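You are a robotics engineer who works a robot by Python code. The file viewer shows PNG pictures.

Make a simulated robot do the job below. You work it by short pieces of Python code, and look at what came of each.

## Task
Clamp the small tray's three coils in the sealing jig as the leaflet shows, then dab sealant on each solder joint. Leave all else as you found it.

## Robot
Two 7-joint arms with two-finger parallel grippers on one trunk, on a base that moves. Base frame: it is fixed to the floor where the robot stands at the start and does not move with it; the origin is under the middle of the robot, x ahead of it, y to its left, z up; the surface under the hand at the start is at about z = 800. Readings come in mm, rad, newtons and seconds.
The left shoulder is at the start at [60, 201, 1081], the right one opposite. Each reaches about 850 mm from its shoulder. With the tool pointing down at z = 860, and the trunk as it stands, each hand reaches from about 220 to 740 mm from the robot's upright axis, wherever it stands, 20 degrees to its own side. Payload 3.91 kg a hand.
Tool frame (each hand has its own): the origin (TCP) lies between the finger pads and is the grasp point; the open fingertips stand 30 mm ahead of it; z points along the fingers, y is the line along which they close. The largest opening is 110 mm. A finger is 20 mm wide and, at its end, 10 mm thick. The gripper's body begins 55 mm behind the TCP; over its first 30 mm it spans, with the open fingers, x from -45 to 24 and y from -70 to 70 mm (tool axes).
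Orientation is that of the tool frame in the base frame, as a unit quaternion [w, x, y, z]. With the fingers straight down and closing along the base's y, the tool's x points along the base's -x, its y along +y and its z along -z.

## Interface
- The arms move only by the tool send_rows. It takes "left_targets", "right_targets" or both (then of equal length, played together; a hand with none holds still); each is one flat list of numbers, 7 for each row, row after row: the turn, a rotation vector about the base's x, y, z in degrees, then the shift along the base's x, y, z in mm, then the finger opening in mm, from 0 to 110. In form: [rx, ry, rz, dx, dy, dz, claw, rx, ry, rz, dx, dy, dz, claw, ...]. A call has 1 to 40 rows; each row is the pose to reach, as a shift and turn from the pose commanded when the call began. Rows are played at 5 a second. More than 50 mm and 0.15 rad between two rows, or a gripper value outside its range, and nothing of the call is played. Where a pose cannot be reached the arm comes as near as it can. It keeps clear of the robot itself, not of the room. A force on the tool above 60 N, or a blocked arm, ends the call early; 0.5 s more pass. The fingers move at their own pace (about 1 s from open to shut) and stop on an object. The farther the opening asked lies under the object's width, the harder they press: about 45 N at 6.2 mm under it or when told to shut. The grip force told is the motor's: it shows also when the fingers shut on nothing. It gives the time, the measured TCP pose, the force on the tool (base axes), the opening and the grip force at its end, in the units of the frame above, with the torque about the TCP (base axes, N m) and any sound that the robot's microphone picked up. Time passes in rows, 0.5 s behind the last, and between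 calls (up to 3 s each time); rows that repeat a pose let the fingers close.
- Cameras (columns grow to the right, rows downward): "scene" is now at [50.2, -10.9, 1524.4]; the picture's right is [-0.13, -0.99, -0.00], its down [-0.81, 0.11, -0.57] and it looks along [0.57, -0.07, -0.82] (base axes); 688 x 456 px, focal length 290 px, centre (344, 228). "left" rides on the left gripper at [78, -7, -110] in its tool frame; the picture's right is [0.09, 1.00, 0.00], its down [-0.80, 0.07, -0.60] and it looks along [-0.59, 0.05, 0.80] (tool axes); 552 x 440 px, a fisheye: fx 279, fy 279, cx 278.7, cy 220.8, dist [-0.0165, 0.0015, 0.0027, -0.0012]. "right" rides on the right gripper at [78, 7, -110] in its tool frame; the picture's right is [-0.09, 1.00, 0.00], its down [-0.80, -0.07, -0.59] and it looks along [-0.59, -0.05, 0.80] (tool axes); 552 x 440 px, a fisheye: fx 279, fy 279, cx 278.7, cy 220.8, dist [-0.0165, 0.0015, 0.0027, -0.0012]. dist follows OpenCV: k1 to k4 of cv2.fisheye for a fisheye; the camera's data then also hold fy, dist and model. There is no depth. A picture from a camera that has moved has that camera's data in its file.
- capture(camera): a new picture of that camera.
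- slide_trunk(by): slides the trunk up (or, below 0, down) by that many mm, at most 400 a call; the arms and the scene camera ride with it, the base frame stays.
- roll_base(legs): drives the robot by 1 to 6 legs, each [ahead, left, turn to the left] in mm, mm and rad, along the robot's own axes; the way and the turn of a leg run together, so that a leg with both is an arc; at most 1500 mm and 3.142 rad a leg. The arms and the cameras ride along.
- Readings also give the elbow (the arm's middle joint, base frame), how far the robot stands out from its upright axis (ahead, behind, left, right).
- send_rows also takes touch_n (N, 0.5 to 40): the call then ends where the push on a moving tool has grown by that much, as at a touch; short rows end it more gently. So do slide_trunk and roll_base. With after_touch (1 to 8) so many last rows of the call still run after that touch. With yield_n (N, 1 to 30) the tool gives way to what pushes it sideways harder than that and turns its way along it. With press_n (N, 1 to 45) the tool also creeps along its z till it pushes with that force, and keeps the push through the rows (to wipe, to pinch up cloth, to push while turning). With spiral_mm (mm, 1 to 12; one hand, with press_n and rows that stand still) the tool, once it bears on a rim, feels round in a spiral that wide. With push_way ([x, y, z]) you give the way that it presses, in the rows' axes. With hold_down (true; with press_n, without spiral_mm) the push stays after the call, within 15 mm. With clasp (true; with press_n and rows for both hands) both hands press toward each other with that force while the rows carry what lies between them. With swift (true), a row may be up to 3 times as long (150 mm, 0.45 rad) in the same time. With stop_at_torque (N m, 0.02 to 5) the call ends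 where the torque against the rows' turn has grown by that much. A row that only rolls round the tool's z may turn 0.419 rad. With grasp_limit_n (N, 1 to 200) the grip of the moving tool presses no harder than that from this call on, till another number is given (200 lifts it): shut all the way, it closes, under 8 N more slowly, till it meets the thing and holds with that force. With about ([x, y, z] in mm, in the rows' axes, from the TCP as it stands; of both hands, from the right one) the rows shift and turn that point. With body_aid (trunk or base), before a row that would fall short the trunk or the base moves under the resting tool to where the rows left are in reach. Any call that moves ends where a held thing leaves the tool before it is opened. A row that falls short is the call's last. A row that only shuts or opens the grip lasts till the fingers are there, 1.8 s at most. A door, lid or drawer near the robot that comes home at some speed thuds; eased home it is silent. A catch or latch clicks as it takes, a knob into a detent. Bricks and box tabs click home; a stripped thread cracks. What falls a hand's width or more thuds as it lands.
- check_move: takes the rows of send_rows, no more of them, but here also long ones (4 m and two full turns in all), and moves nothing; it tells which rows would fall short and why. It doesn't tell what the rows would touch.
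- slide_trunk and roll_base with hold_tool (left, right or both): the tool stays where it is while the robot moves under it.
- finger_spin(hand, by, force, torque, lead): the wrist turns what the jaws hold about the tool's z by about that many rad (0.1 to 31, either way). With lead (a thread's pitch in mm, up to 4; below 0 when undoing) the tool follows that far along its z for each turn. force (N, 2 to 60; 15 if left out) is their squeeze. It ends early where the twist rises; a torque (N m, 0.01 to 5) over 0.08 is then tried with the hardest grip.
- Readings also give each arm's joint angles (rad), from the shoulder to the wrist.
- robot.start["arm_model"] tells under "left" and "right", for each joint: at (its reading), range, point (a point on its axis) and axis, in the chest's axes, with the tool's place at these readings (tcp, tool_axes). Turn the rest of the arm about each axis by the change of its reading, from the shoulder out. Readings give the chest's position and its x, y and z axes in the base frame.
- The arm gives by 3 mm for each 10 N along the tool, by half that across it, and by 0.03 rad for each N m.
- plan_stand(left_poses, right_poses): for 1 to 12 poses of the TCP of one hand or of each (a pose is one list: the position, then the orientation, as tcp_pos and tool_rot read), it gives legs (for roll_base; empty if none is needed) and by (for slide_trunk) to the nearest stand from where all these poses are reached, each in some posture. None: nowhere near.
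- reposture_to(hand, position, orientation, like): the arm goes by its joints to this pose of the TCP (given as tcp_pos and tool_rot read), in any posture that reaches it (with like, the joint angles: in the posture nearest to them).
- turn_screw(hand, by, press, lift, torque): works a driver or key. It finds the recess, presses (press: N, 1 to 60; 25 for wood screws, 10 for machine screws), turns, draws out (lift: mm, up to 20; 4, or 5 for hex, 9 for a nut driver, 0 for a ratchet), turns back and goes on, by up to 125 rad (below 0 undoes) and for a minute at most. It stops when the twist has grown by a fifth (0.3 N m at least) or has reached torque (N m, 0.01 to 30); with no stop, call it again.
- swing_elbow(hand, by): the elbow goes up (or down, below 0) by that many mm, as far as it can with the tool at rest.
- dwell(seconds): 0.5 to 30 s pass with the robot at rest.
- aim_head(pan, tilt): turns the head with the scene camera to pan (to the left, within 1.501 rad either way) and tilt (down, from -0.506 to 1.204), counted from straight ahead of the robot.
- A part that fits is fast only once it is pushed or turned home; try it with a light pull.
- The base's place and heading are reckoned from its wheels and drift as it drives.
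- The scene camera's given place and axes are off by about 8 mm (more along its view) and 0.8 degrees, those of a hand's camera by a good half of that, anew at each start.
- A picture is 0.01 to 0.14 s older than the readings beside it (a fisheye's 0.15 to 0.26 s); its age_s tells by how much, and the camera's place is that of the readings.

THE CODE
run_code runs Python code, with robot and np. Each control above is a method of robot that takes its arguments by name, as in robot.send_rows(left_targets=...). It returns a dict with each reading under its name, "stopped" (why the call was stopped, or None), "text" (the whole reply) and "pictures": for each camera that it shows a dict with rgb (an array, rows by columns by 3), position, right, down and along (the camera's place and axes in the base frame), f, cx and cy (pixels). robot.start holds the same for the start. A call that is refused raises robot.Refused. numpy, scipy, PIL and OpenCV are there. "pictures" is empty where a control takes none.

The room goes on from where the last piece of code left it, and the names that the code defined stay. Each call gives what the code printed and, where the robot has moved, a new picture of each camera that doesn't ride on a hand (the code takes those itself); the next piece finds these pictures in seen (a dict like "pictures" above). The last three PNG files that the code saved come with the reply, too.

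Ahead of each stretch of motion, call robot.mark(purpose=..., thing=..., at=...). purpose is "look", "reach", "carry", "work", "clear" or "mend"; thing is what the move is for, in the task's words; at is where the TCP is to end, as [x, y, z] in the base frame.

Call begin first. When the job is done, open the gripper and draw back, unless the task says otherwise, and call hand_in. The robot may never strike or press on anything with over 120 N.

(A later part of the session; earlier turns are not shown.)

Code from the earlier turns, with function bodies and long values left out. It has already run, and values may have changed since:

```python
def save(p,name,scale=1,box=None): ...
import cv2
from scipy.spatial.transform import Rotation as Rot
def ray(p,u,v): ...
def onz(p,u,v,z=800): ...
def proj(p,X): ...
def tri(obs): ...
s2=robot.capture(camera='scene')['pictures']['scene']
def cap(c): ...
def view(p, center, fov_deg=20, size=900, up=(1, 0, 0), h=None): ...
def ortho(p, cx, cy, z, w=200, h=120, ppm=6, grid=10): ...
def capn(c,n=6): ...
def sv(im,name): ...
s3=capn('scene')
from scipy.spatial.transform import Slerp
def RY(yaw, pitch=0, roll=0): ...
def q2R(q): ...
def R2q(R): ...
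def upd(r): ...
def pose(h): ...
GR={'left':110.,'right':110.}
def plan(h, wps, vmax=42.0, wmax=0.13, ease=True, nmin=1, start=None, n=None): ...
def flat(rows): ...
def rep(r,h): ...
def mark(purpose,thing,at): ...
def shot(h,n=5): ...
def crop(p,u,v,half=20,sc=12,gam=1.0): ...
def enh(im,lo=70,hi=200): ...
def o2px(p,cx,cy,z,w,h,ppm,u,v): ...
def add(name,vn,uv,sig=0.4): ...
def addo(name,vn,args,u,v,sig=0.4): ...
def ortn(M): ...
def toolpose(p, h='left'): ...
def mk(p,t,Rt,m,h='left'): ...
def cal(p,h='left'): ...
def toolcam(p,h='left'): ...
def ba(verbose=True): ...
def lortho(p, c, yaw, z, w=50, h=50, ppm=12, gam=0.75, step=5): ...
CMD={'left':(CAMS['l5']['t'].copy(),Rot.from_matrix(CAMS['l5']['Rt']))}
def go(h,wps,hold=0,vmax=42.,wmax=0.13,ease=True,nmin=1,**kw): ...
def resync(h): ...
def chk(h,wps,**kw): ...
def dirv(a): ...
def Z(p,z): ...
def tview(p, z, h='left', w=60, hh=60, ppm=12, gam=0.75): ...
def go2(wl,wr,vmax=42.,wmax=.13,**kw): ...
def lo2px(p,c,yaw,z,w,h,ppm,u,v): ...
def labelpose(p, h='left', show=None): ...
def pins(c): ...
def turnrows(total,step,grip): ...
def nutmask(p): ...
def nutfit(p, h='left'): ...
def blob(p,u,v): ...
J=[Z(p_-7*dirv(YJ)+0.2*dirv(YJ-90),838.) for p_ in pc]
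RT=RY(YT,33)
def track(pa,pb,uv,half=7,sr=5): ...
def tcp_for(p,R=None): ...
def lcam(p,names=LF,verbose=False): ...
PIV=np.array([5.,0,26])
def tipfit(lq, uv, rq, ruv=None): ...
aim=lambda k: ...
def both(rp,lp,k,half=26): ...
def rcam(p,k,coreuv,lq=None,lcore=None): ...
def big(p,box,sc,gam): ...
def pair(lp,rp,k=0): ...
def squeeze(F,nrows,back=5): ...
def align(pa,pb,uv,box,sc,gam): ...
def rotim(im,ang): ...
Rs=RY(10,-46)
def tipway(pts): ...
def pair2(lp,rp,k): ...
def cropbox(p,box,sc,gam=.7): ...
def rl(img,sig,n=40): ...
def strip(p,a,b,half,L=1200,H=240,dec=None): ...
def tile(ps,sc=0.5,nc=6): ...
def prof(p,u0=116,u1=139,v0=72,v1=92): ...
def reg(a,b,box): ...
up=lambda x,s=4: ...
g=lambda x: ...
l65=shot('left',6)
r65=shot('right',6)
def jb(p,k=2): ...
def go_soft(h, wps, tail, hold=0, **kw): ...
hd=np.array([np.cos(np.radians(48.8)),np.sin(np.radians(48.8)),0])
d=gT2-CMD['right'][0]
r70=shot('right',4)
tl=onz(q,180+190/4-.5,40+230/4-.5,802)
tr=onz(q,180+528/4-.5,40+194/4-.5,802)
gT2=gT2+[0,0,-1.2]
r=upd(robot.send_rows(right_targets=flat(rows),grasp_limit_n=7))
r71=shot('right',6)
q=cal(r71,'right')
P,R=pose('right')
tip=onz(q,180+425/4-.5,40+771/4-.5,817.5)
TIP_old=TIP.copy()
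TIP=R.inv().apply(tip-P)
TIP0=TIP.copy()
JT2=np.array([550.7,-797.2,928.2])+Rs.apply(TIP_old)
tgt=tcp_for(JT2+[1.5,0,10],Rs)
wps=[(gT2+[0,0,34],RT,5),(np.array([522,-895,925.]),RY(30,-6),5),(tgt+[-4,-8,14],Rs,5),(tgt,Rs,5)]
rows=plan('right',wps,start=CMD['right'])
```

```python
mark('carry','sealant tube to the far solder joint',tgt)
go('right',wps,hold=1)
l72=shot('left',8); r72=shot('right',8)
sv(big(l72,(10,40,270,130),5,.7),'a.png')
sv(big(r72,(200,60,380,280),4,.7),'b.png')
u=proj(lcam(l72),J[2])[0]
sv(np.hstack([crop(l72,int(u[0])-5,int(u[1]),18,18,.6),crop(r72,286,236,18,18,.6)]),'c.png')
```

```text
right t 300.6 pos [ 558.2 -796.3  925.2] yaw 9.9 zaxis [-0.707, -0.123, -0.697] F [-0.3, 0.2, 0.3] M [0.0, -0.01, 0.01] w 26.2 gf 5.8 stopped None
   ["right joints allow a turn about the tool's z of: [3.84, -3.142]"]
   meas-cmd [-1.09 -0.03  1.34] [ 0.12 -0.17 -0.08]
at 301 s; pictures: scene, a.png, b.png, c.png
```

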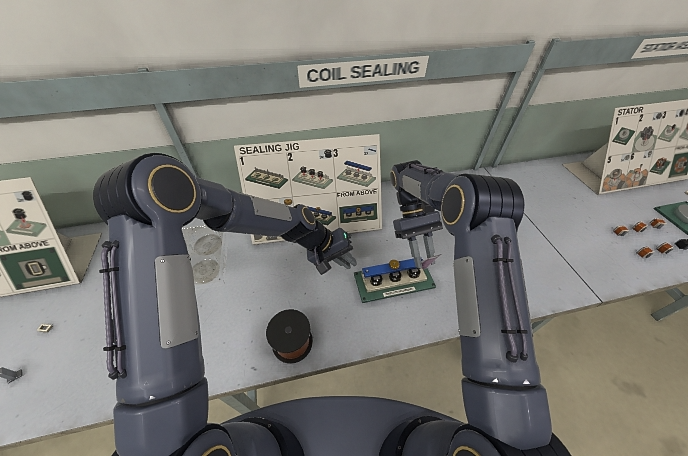

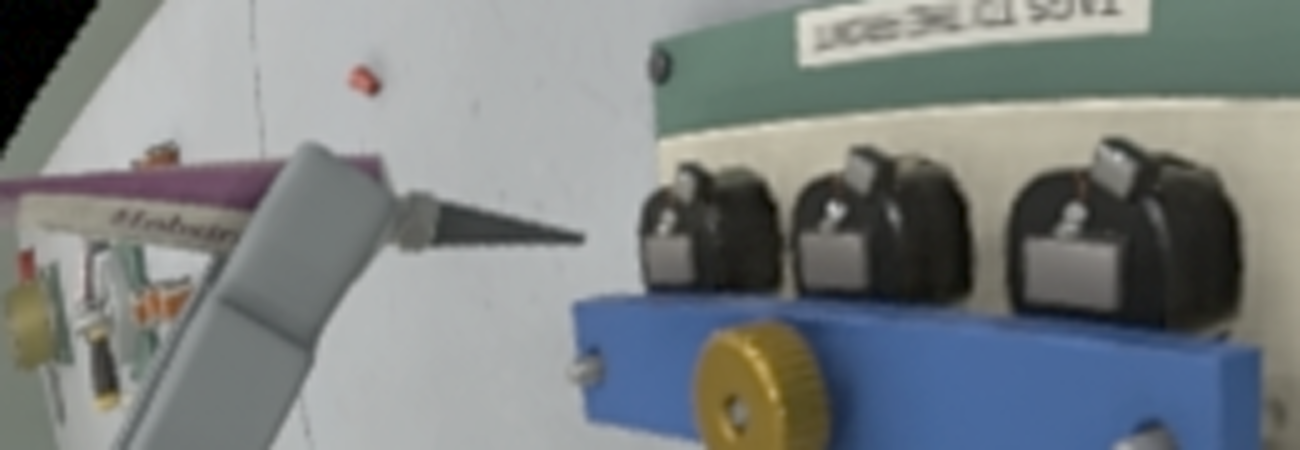

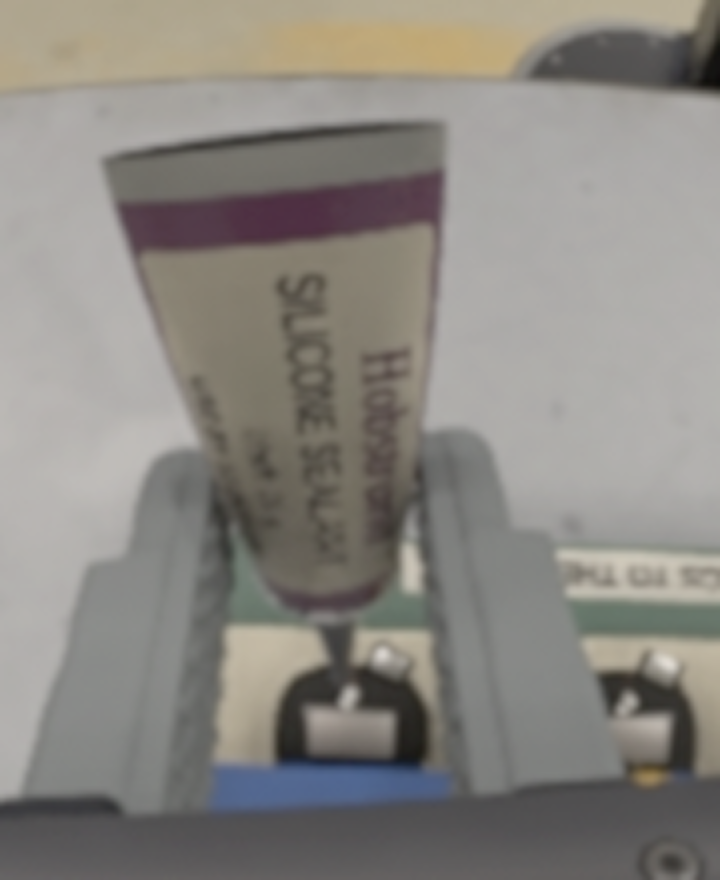

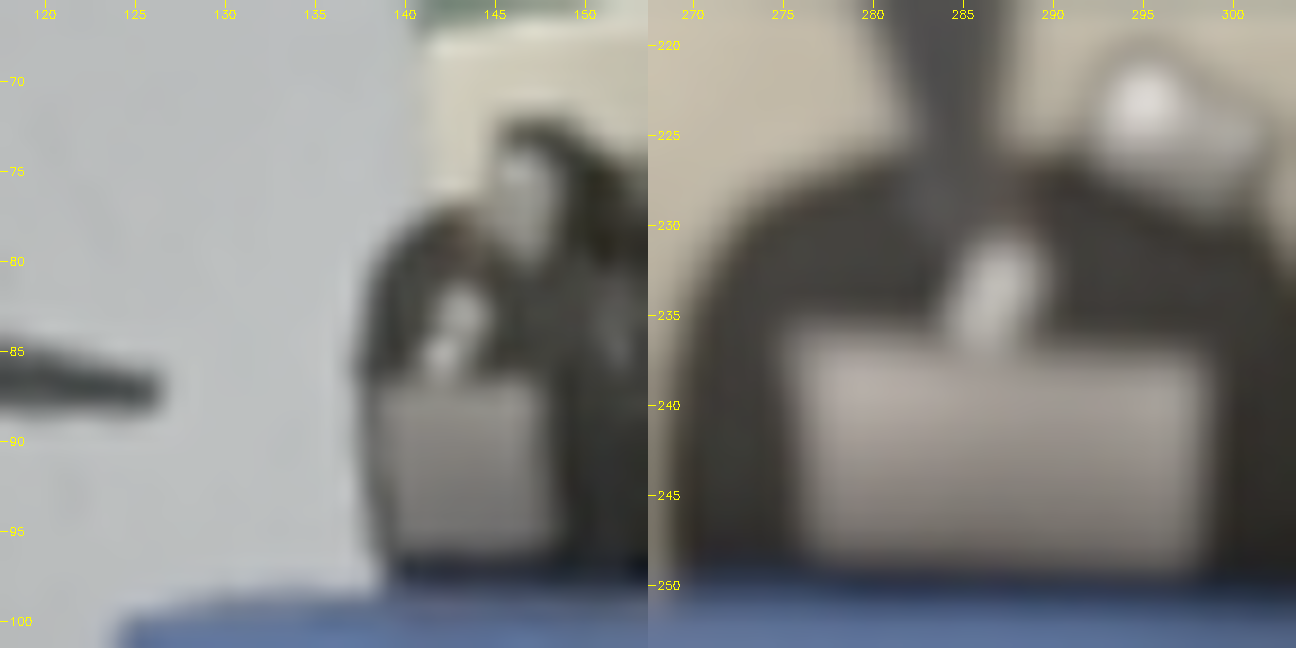

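```python
lq=lcam(l72)
print(prof(l72,108,131,76,97))
def rq_on(p,k,juv):
    q=cal(p,'right');X=J[k]+[0,0,-1.]
    d=X-onz(q,*juv,X[2]);q['position']=q['position']+d;print('right shift',d);return q,d
rq,dsh=rq_on(r72,2,(286.6,234))
X,res=tri([(lq,126.5,87.3),(rq,285.4,231.8)]);print(X,res)
P,R=pose('right');print('tool',R.inv().apply(X-P-dsh), 'model',TIP)
rq0,d0=rq_on(r65,2,(286.5,242.6));X0,res=tri([(lcam(l65),141.3,84.4),(rq0,286.7,243.2)]);print('prev',X0,res)
```

```text
[ 6.46  6.12  5.95  5.69  5.37  5.08  4.71  4.56  4.44  4.25  3.74  3.41  3.29  3.08  2.74  2.5   2.31  2.02  1.4  -0.08 -0.58 -0.59 -0.54]
right shift [-0.02  1.2   0.  ]
[ 557.98 -794.93  854.53] [array([0.1, 0.4]), array([-0.1, -0.6])]
tool [-50.56   0.1   49.37] model [-53.98   0.23  51.44]
right shift [0.11 0.76 0.  ]
prev [ 558.42 -794.32  838.5 ] [array([0.1, 0.2]), array([-0. , -0.3])]
at 301 s; pictures: none, as the robot has not moved
```

```python
TIP=R.inv().apply(X-P-dsh);TIP0=TIP.copy()
tgt=CMD['right'][0]+[0.3,0.2,-14.8]
mark('work','sealant on the far solder joint: nozzle to the joint and squeeze',tgt)
r=go('right',[(tgt,Rs,5)],hold=0,vmax=6,touch_n=2)
l73=shot('left',4); r73=shot('right',4)
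squeeze(35,4,7)
l74=shot('left',8); r74=shot('right',8)
def pr(lp,rp,k,ruv=(286,232)):
    u=proj(lcam(lp),J[k])[0];return np.hstack([crop(lp,int(u[0])-3,int(u[1]),18,18,.6),crop(rp,ruv[0],ruv[1],18,18,.6)])
sv(np.vstack([pr(l73,r73,2),pr(l74,r74,2)]),'a.png')
```

```text
right t 301.9 pos [ 556.9 -795.9  908.8] yaw 9.9 zaxis [-0.707, -0.123, -0.697] F [0.4, -0.4, 0.3] M [0.0, -0.01, -0.01] w 26.2 gf 5.5 stopped None
   ["right joints allow a turn about the tool's z of: [3.84, -3.142]"]
   meas-cmd [-2.69  0.17 -0.26] [ 0.12 -0.17 -0.08]
right t 302.8 pos [ 557.3 -796.1  908.6] yaw 10.0 zaxis [-0.707, -0.123, -0.696] F [0.0, 0.1, -1.6] M [-0.01, 0.0, 0.02] w 25.7 gf 28.3 stopped None
   ["right joints allow a turn about the tool's z of: [3.84, -3.142]"]
right t 303.8 pos [ 557.3 -796.1  908.6] yaw 10.0 zaxis [-0.707, -0.123, -0.696] F [-0.2, 0.7, 0.0] M [-0.04, -0.01, 0.0] w 26.2 gf 9.5 stopped None
   ["right joints allow a turn about the tool's z of: [3.84, -3.142]"]
at 304 s; pictures: scene, a.png
```

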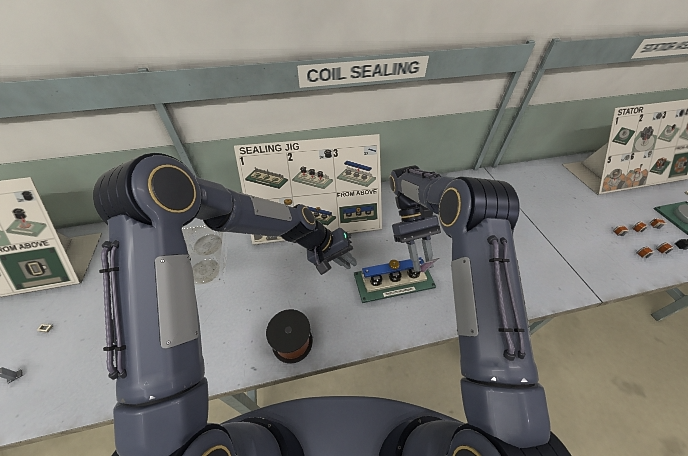

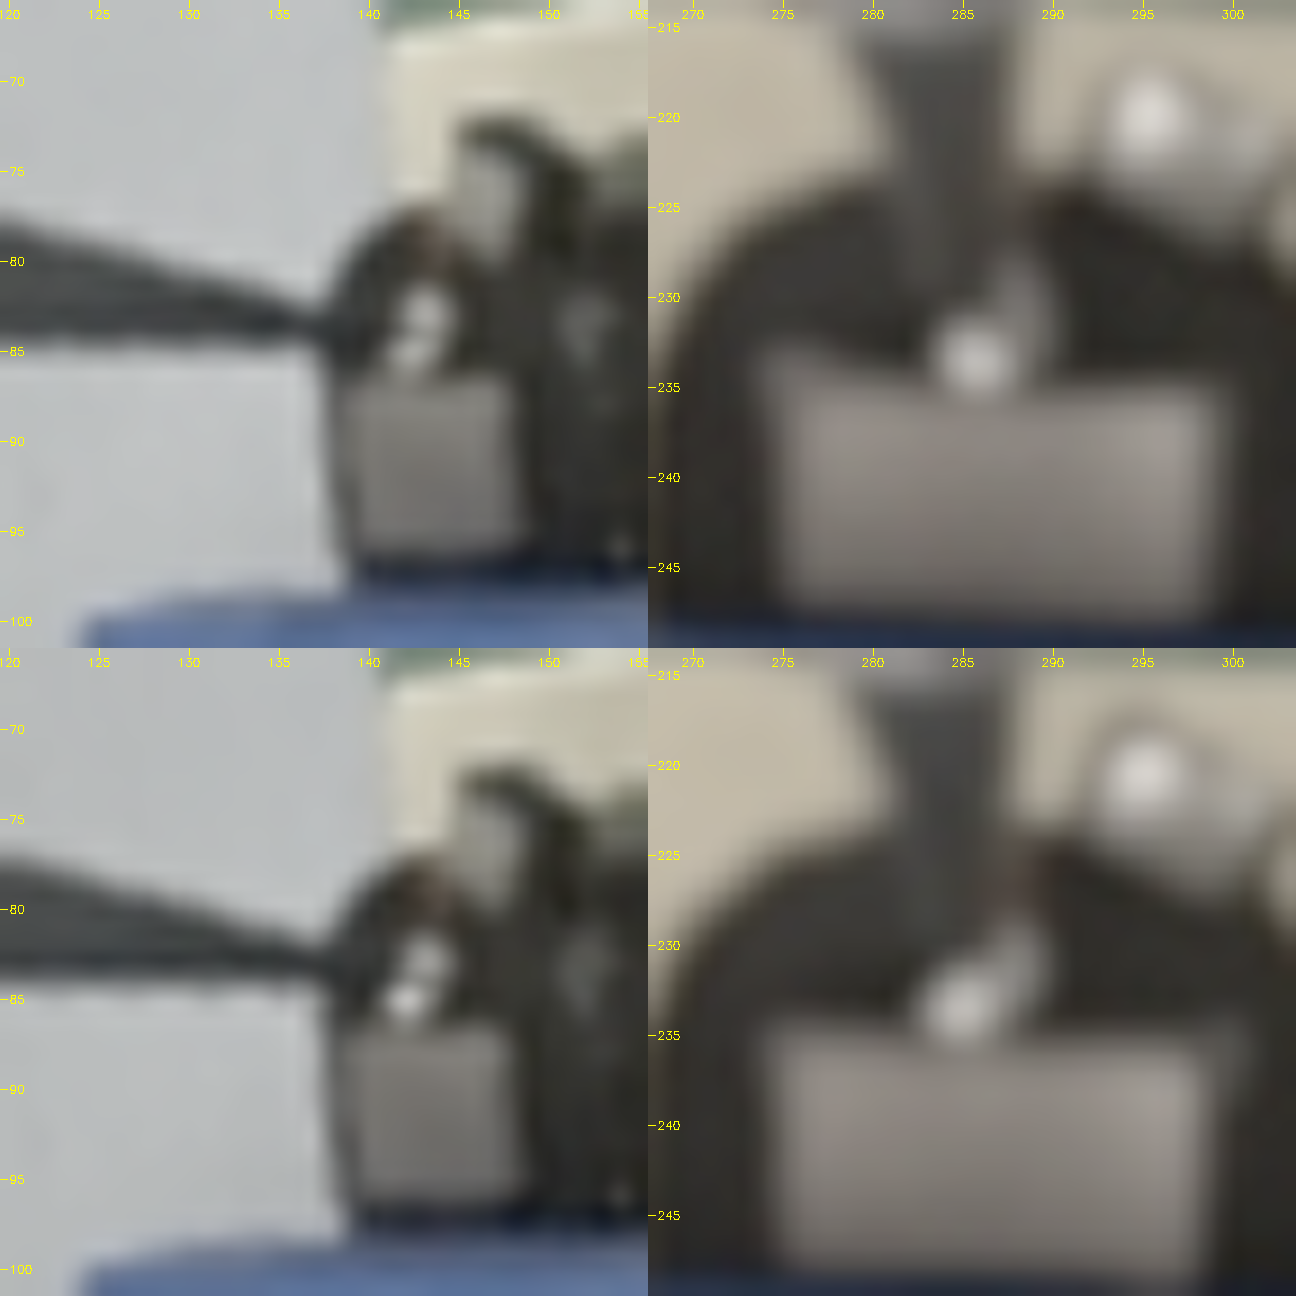

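```python
mark('work','sealant on the far solder joint: squeeze the tube',CMD['right'][0])
r=upd(robot.send_rows(right_targets=flat([[0,0,0,0,0,0,0]]*12),grasp_limit_n=200));rep(r,'right')
l75=shot('left',4); r75=shot('right',4)
r=upd(robot.send_rows(right_targets=flat([[0,0,0,0,0,0,5]]*1),grasp_limit_n=8));rep(r,'right')
l76=shot('left',8); r76=shot('right',8)
sv(np.vstack([pr(l75,r75,2),pr(l76,r76,2)]),'a.png')
sv(big(l76,(10,40,270,130),5,.7),'b.png')
```

```text
right t 306.5 pos [ 558.5 -797.   909.9] yaw 10.0 zaxis [-0.707, -0.123, -0.696] F [-0.7, -0.1, 0.1] M [-0.01, 0.01, 0.0] w 25.5 gf 41.3 stopped None
   ["right joints allow a turn about the tool's z of: [3.84, -3.142]"]
right t 307.5 pos [ 558.7 -797.1  910.2] yaw 10.1 zaxis [-0.708, -0.122, -0.695] F [0.1, 0.0, -0.3] M [0.0, -0.01, 0.03] w 26.2 gf 9.9 stopped None
   ["right joints allow a turn about the tool's z of: [3.84, -3.142]"]
at 307 s; pictures: scene, a.png, b.png
```

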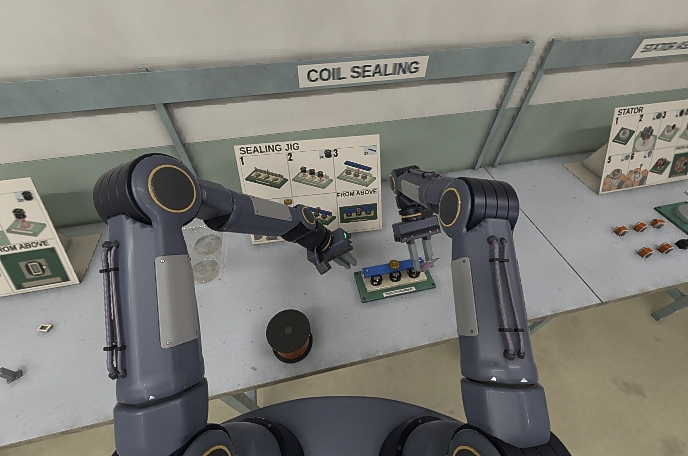

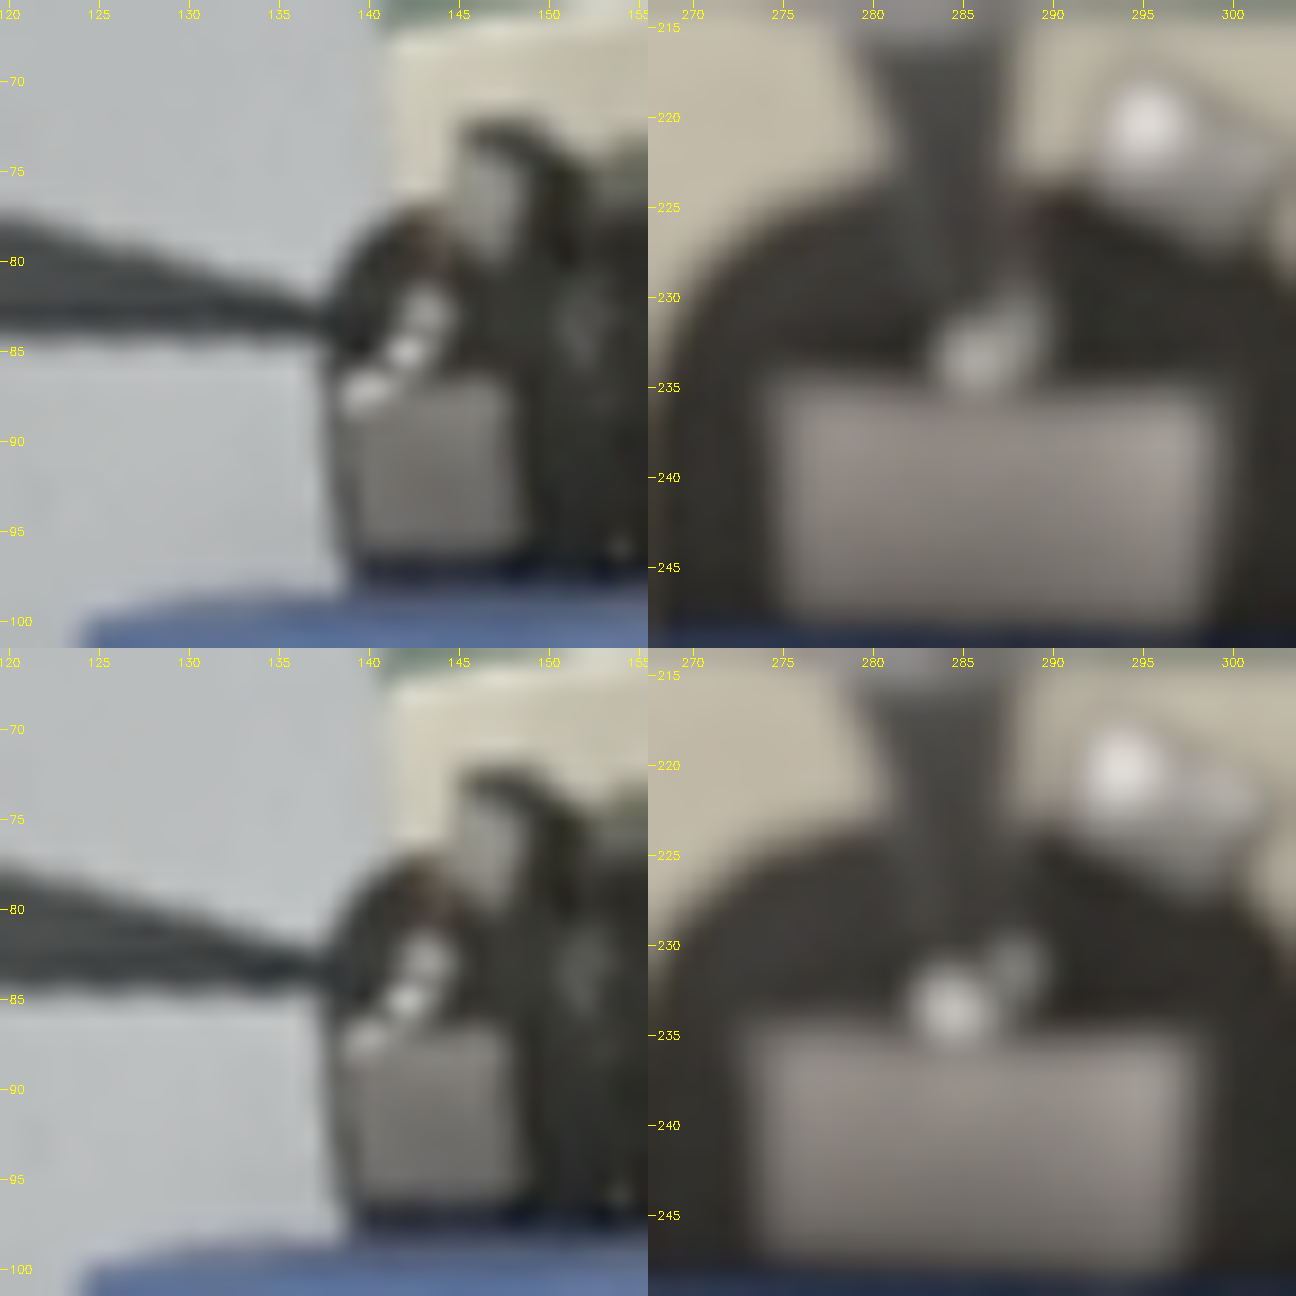

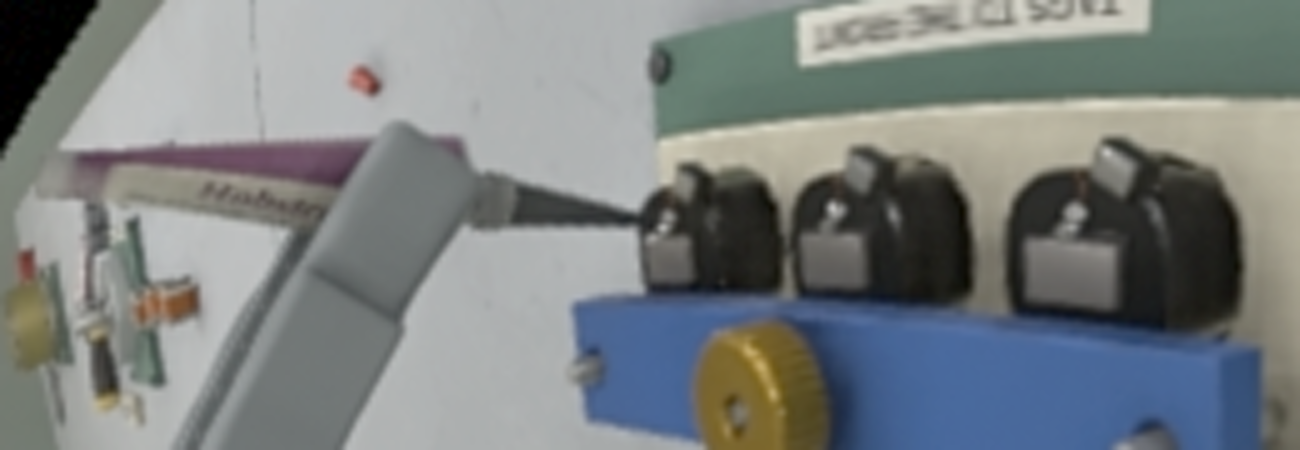

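```python
sv(big(s2,(0,0,688,456),2,.9),'a.png'); sv(big(s3,(0,0,688,456),2,.9),'b.png'); sv(big(robot.start['pictures']['scene'],(0,0,688,456),2,.9),'c.png')
```

```text
at 307 s; pictures: a.png, b.png, c.png
```

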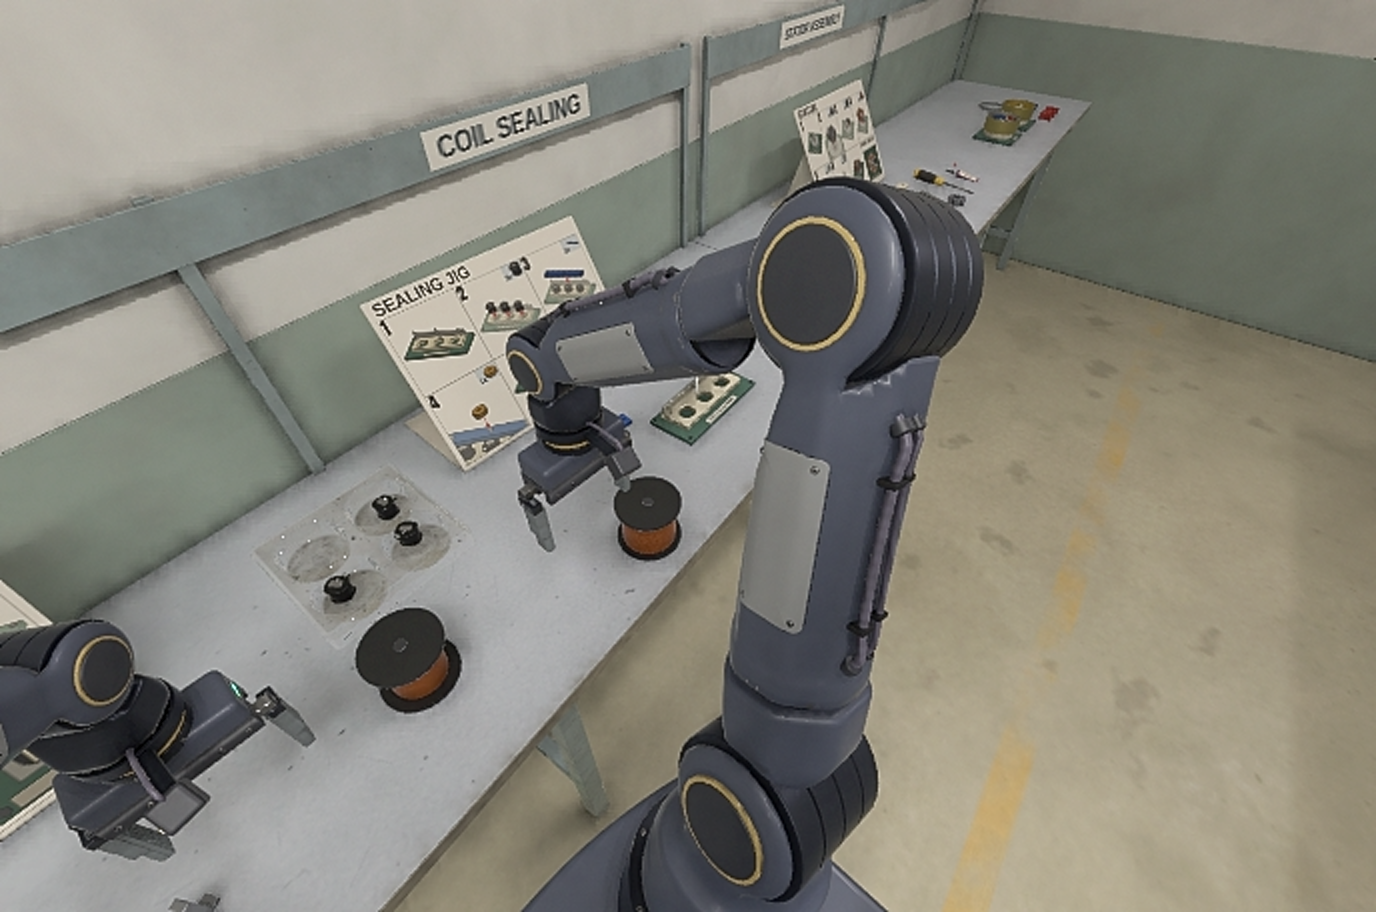

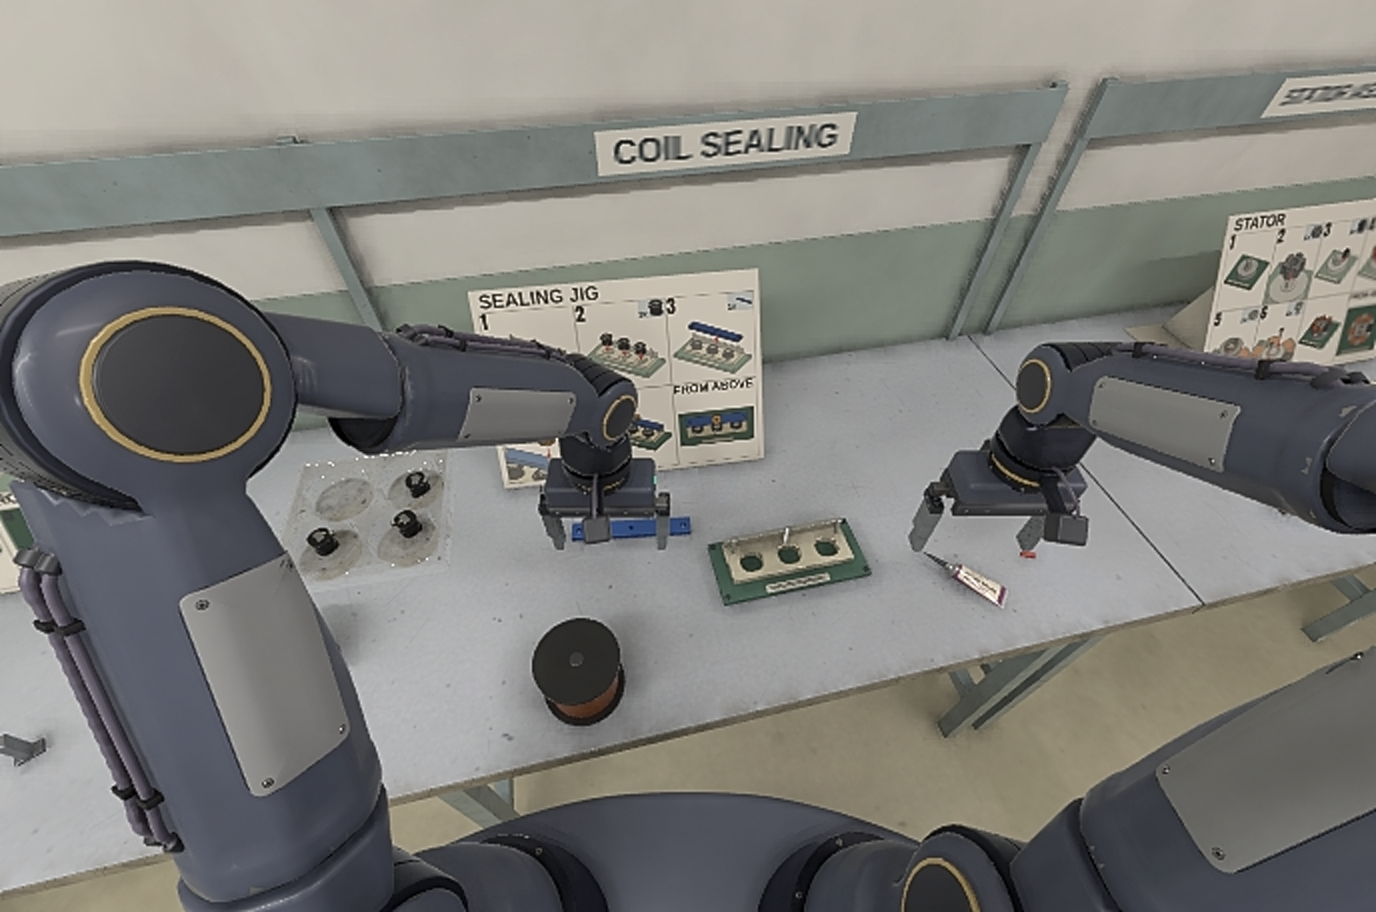

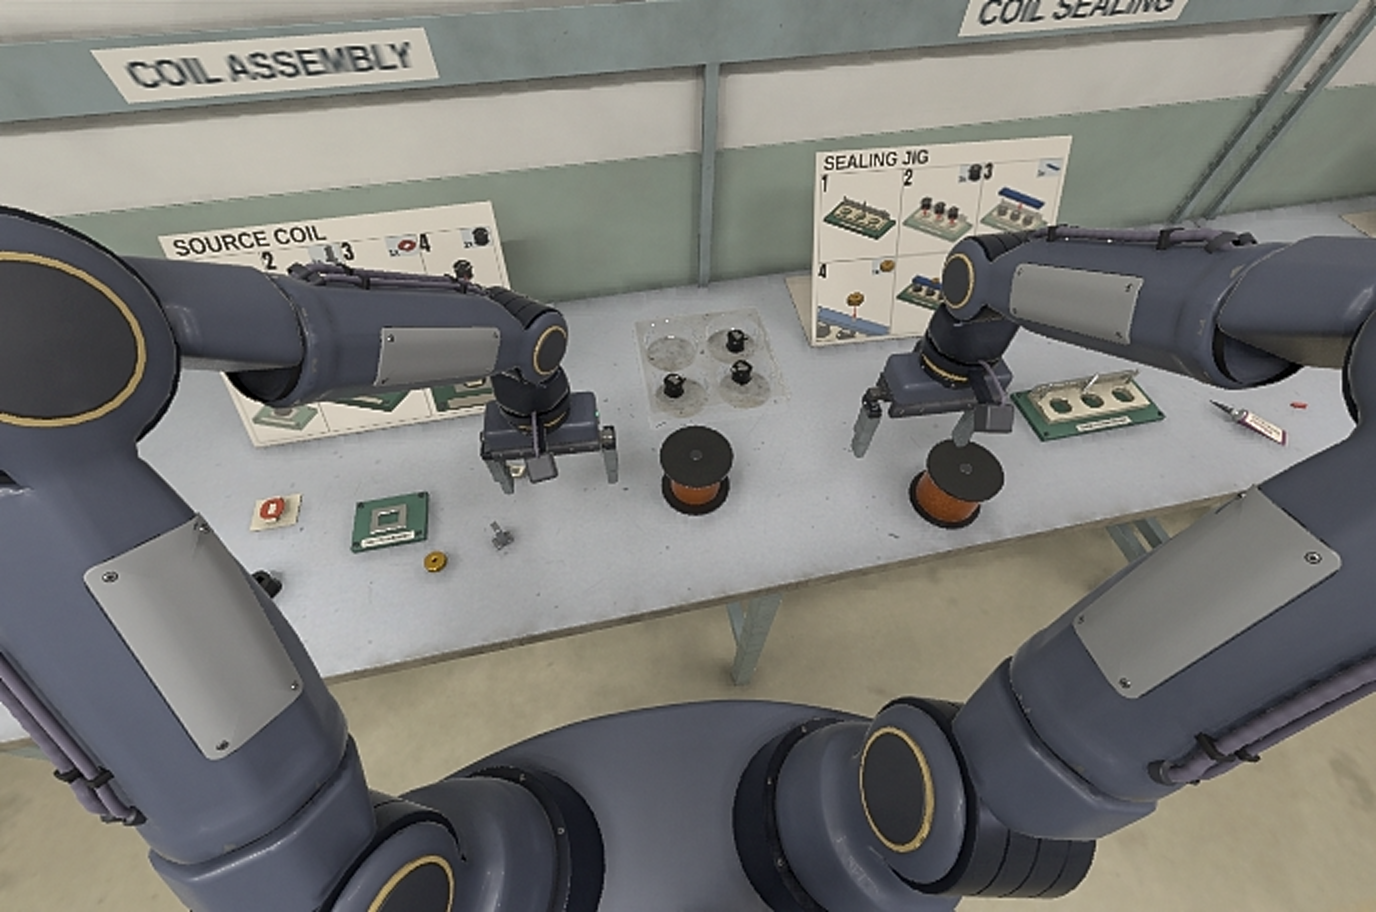

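```python
P,R=pose('right')
lq=lcam(l76);rq,dsh=rq_on(r76,2,(286.0,232.6))
sv(np.hstack([crop(l76,24,76,20,14,.7),crop(r76,228,100,20,14,.7),crop(r76,310,92,20,14,.7)]),'a.png')
print(P,dsh)
```

```text
right shift [-1.32  1.74  0.  ]
[ 558.7 -797.1  910.2] [-1.32  1.74  0.  ]
at 307 s; pictures: a.png
```

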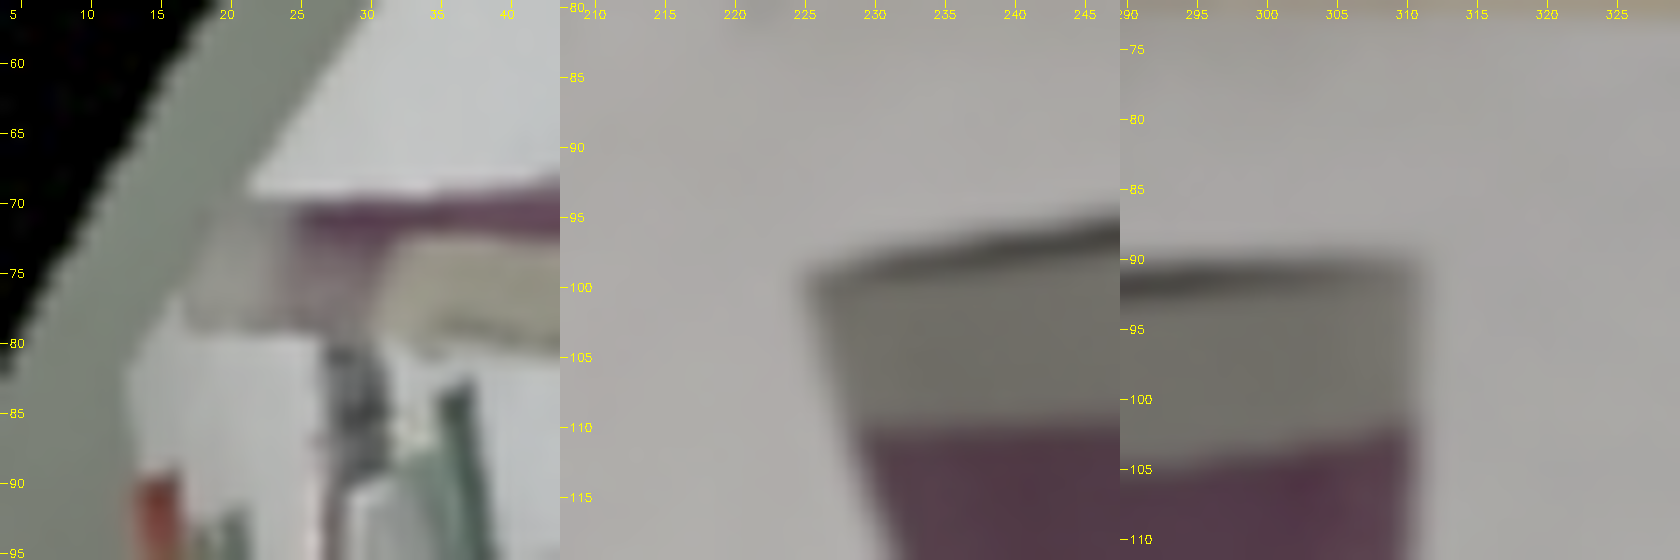

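```python
cP,res=tri([(lq,18.2,70.3),(rq,311,90.3)]);print(cP,res)
cM,res=tri([(lq,17,78.5),(rq,225,99.5)]);print(cM,res,np.linalg.norm(cP-cM))
tipX,res=tri([(lq,140.2,83.6),(rq,285.2,231.8)]);print(tipX,res)
tl=(cP+cM)/2;a_=tipX-tl;print('len',np.linalg.norm(a_));a_/=np.linalg.norm(a_)
w_=Rs.apply([0,1,0]);print('w meas',(cP-cM)/np.linalg.norm(cP-cM),'w tool',w_)
w_=w_-a_*(a_@w_);w_/=np.linalg.norm(w_);n_=np.cross(w_,-a_);print(a_,w_,n_)
def lpose(phi,tE,wE,tip,side=1):
    c,s=np.cos(np.radians(phi)),np.sin(np.radians(phi))
    z=-w_*c+a_*s;x=side*(w_*s+a_*c);y=np.cross(z,x)
    E=tip-a_*tE+w_*wE
    return E-30*z,Rot.from_matrix(np.c_[x,y,z])
for side in (1,-1):
  for phi in (25,35):
    PL,RL=lpose(phi,85,-6,tipX,side);zL=RL.apply([0,0,1])
    print(side,phi,PL,'cam',PL+RL.apply([78,-7,-110]),'turn',np.degrees((RL*CMD['left'][1].inv()).magnitude()))
    chk('left',[(PL-45*zL,RL,26),(PL,RL,26)])
```

```text
[ 515.68 -785.47  954.42] [array([-0.1, -0.1]), array([-0. ,  0.2])]
[ 521.92 -819.03  953.59] [array([-0.2, -0.2]), array([0. , 0.6])] 34.1435981382474
[ 557.47 -795.18  839.14] [array([0.1, 0.3]), array([-0. , -0.4])]
len 121.41501202537242
w meas [-0.18  0.98  0.02] w tool [-0.17  0.98  0.  ]
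[ 0.32  0.06 -0.95] [-0.17  0.98  0.  ] [0.93 0.16 0.32]
1 25 [ 522.67 -780.    931.59] cam [ 500.73 -649.12  906.68] turn 102.69316399512233
17 rows
every row is in reach
1 35 [ 521.68 -782.84  935.87] cam [ 491.91 -651.16  933.11] turn 99.2879928186734
16 rows
every row is in reach
-1 25 [ 522.67 -780.    931.59] cam [ 480.23 -719.97 1044.85] turn 87.3375159303695
15 rows
every row is in reach
-1 35 [ 521.68 -782.84  935.87] cam [ 479.84 -744.41 1058.37] turn 87.0931714107499
15 rows
every row is in reach
at 307 s; pictures: scene
```

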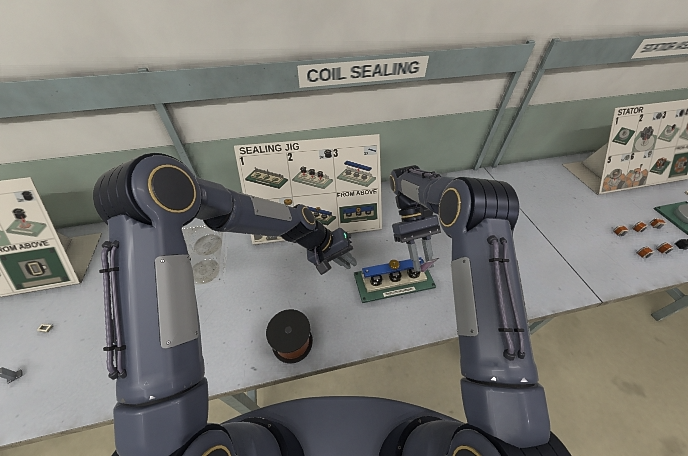

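```python
PL,RL=lpose(30,85,-6,tipX,1);zL=RL.apply([0,0,1]);xL=RL.apply([1,0,0]);yL=RL.apply([0,1,0])
pre=PL-45*zL
Rm=Slerp([0,1],Rot.concatenate([CMD['left'][1],RL]))(0.5)
wps=[(np.array([545,-665,925.]),Rm,20),(pre,RL,28)]
rows=plan('left',wps,start=CMD['left'])
for rw in rows[::2]:
    R_=Rot.from_rotvec(np.radians(rw[:3]))*CMD['left'][1];P_=CMD['left'][0]+rw[3:6]
    print(P_.round(0),'tips',(P_+R_.apply([0,0,30])).round(0),'cam',(P_+R_.apply([78,-7,-110])).round(0),'low',min((P_+R_.apply([x,y,-55]))[2] for x in(-45,24) for y in(-70,70)).round(0))
mark('reach','sealant tube: its flat faces, to squeeze it',PL)
go('left',wps,hold=1)
l77=shot('left',10); r77=shot('right',6)
sv(big(l77,(0,0,552,440),2,.7),'a.png'); sv(big(r77,(0,0,552,440),2,.7),'b.png')
```

```text
[ 595. -607.  882.] tips [ 596. -624.  858.] cam [ 514. -547.  972.] low 886.0
[ 579. -623.  896.] tips [ 582. -640.  872.] cam [ 491. -550.  969.] low 897.0
[ 563. -640.  909.] tips [ 569. -658.  886.] cam [ 474. -554.  964.] low 909.0
[ 550. -658.  921.] tips [ 557. -677.  899.] cam [ 464. -560.  958.] low 922.0
[ 538. -677.  931.] tips [ 546. -697.  911.] cam [ 461. -568.  951.] low 936.0
[ 527. -698.  940.] tips [ 536. -719.  922.] cam [ 463. -579.  946.] low 951.0
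[ 517. -720.  948.] tips [ 527. -743.  932.] cam [ 470. -593.  943.] low 949.0
[ 510. -740.  954.] tips [ 519. -765.  940.] cam [ 480. -609.  941.] low 941.0
left t 311.4 pos [ 508.2 -746.3  954.6] yaw -80.0 zaxis [0.307, -0.828, -0.469] F [-0.1, -0.2, -0.5] M [0.01, -0.02, 0.0] w 27.4 gf 0.0 stopped None
   ["left joints allow a turn about the tool's z of: [3.84, -6.109]"]
   meas-cmd [ 0.02 -2.04 -0.55] [-0.43  0.11 -0.15]
at 311 s; pictures: scene, a.png, b.png
```

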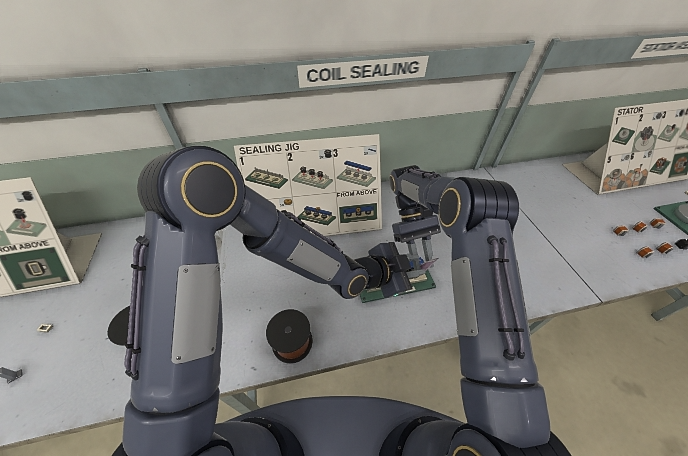

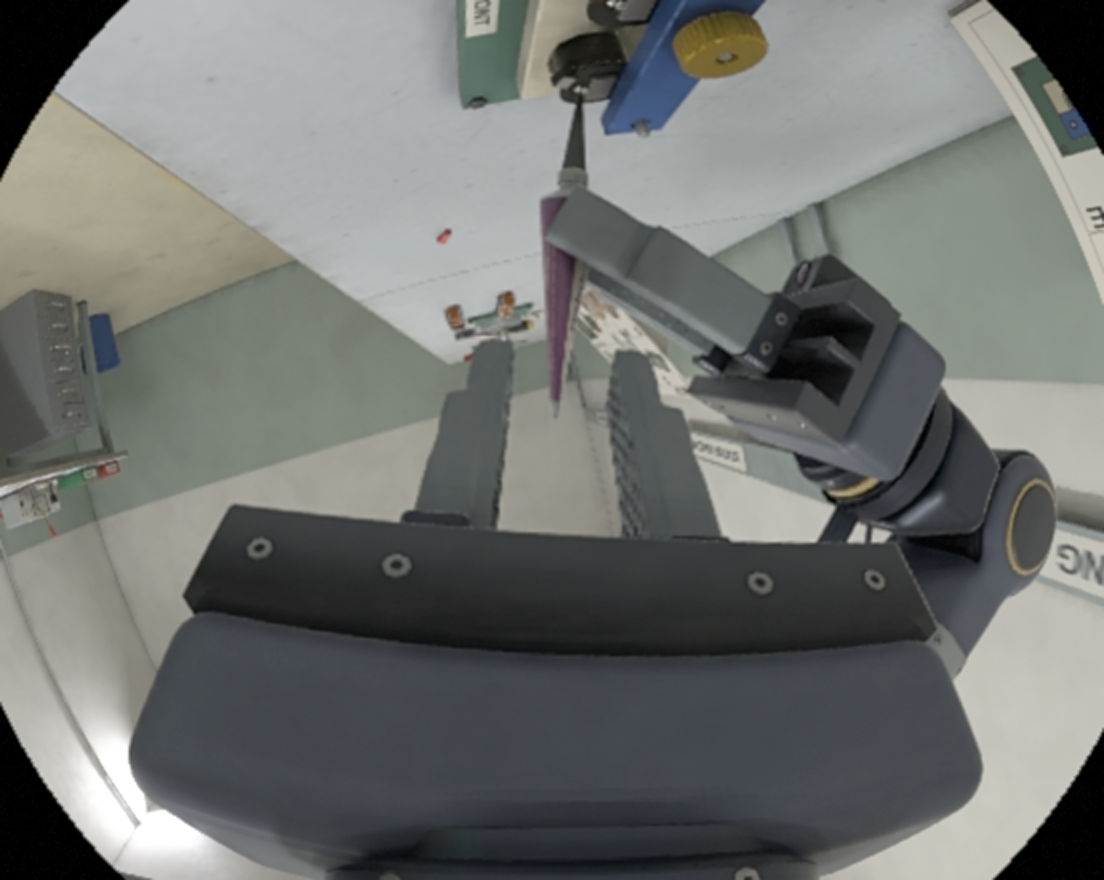

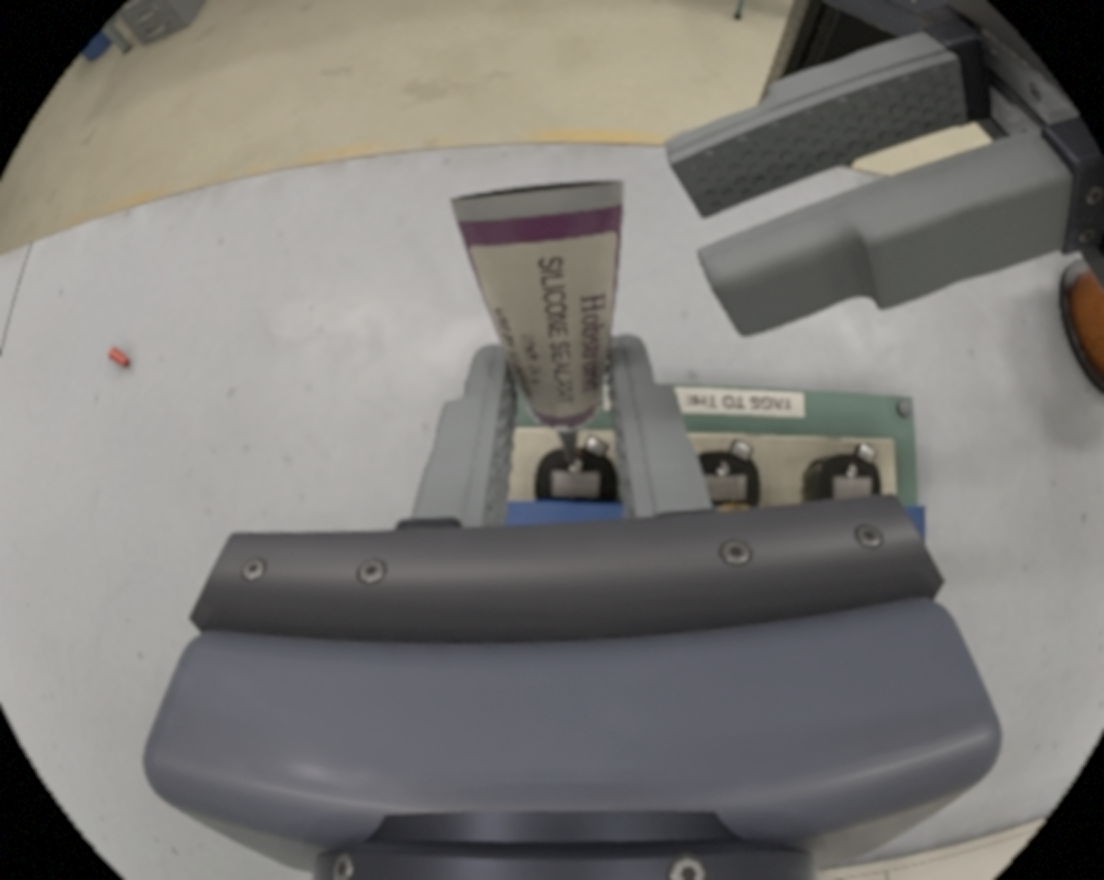

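```python
q=cal(l77,'left')
def onw(q,u,v,w):
    d=ray(q,u,v);o=np.array(q['position']);s=(w-(o-tipX)@w_)/(d@w_);X=o+s*d-tipX
    return np.array([-X@a_,X@n_])
print('tip px',proj(q,tipX),'cP',proj(q,cP),'cM',proj(q,cM))
im=big(l77,(230,20,380,230),6,.7).copy()
for X in (tipX,cP,cM,tipX-46*a_+11*n_,tipX-46*a_-11*n_):
    u=(proj(q,X)[0]-[230,20]+.5)*6;cv2.circle(im,(int(u[0]),int(u[1])),4,(255,255,0),1)
sv(im,'a.png')
for nm,(u,v),w in (('rf rear tip',(274,121),23),('rf rear step',(314,139),25),('rf rear base',(368,181),28),('rf front tip',(291,94),23),('rf front step',(330,113),25),('inner rear',(290,138),13),('inner rear2',(352,178),13)):
    print(nm,onw(q,u,v,w))
sv(crop(l77,292,42,18,22,.6),'b.png')
```

```text
tip px [[289.55  46.91]] cP [[277.45 208.98]] cM [[275.5  203.96]]
rf rear tip [66.74 -6.88]
rf rear step [76.13 18.52]
rf rear base [98.7  54.69]
rf front tip [47.62  2.3 ]
rf front step [57.92 27.59]
inner rear [74.97  4.63]
inner rear2 [97.23 48.63]
at 311 s; pictures: a.png, b.png
```

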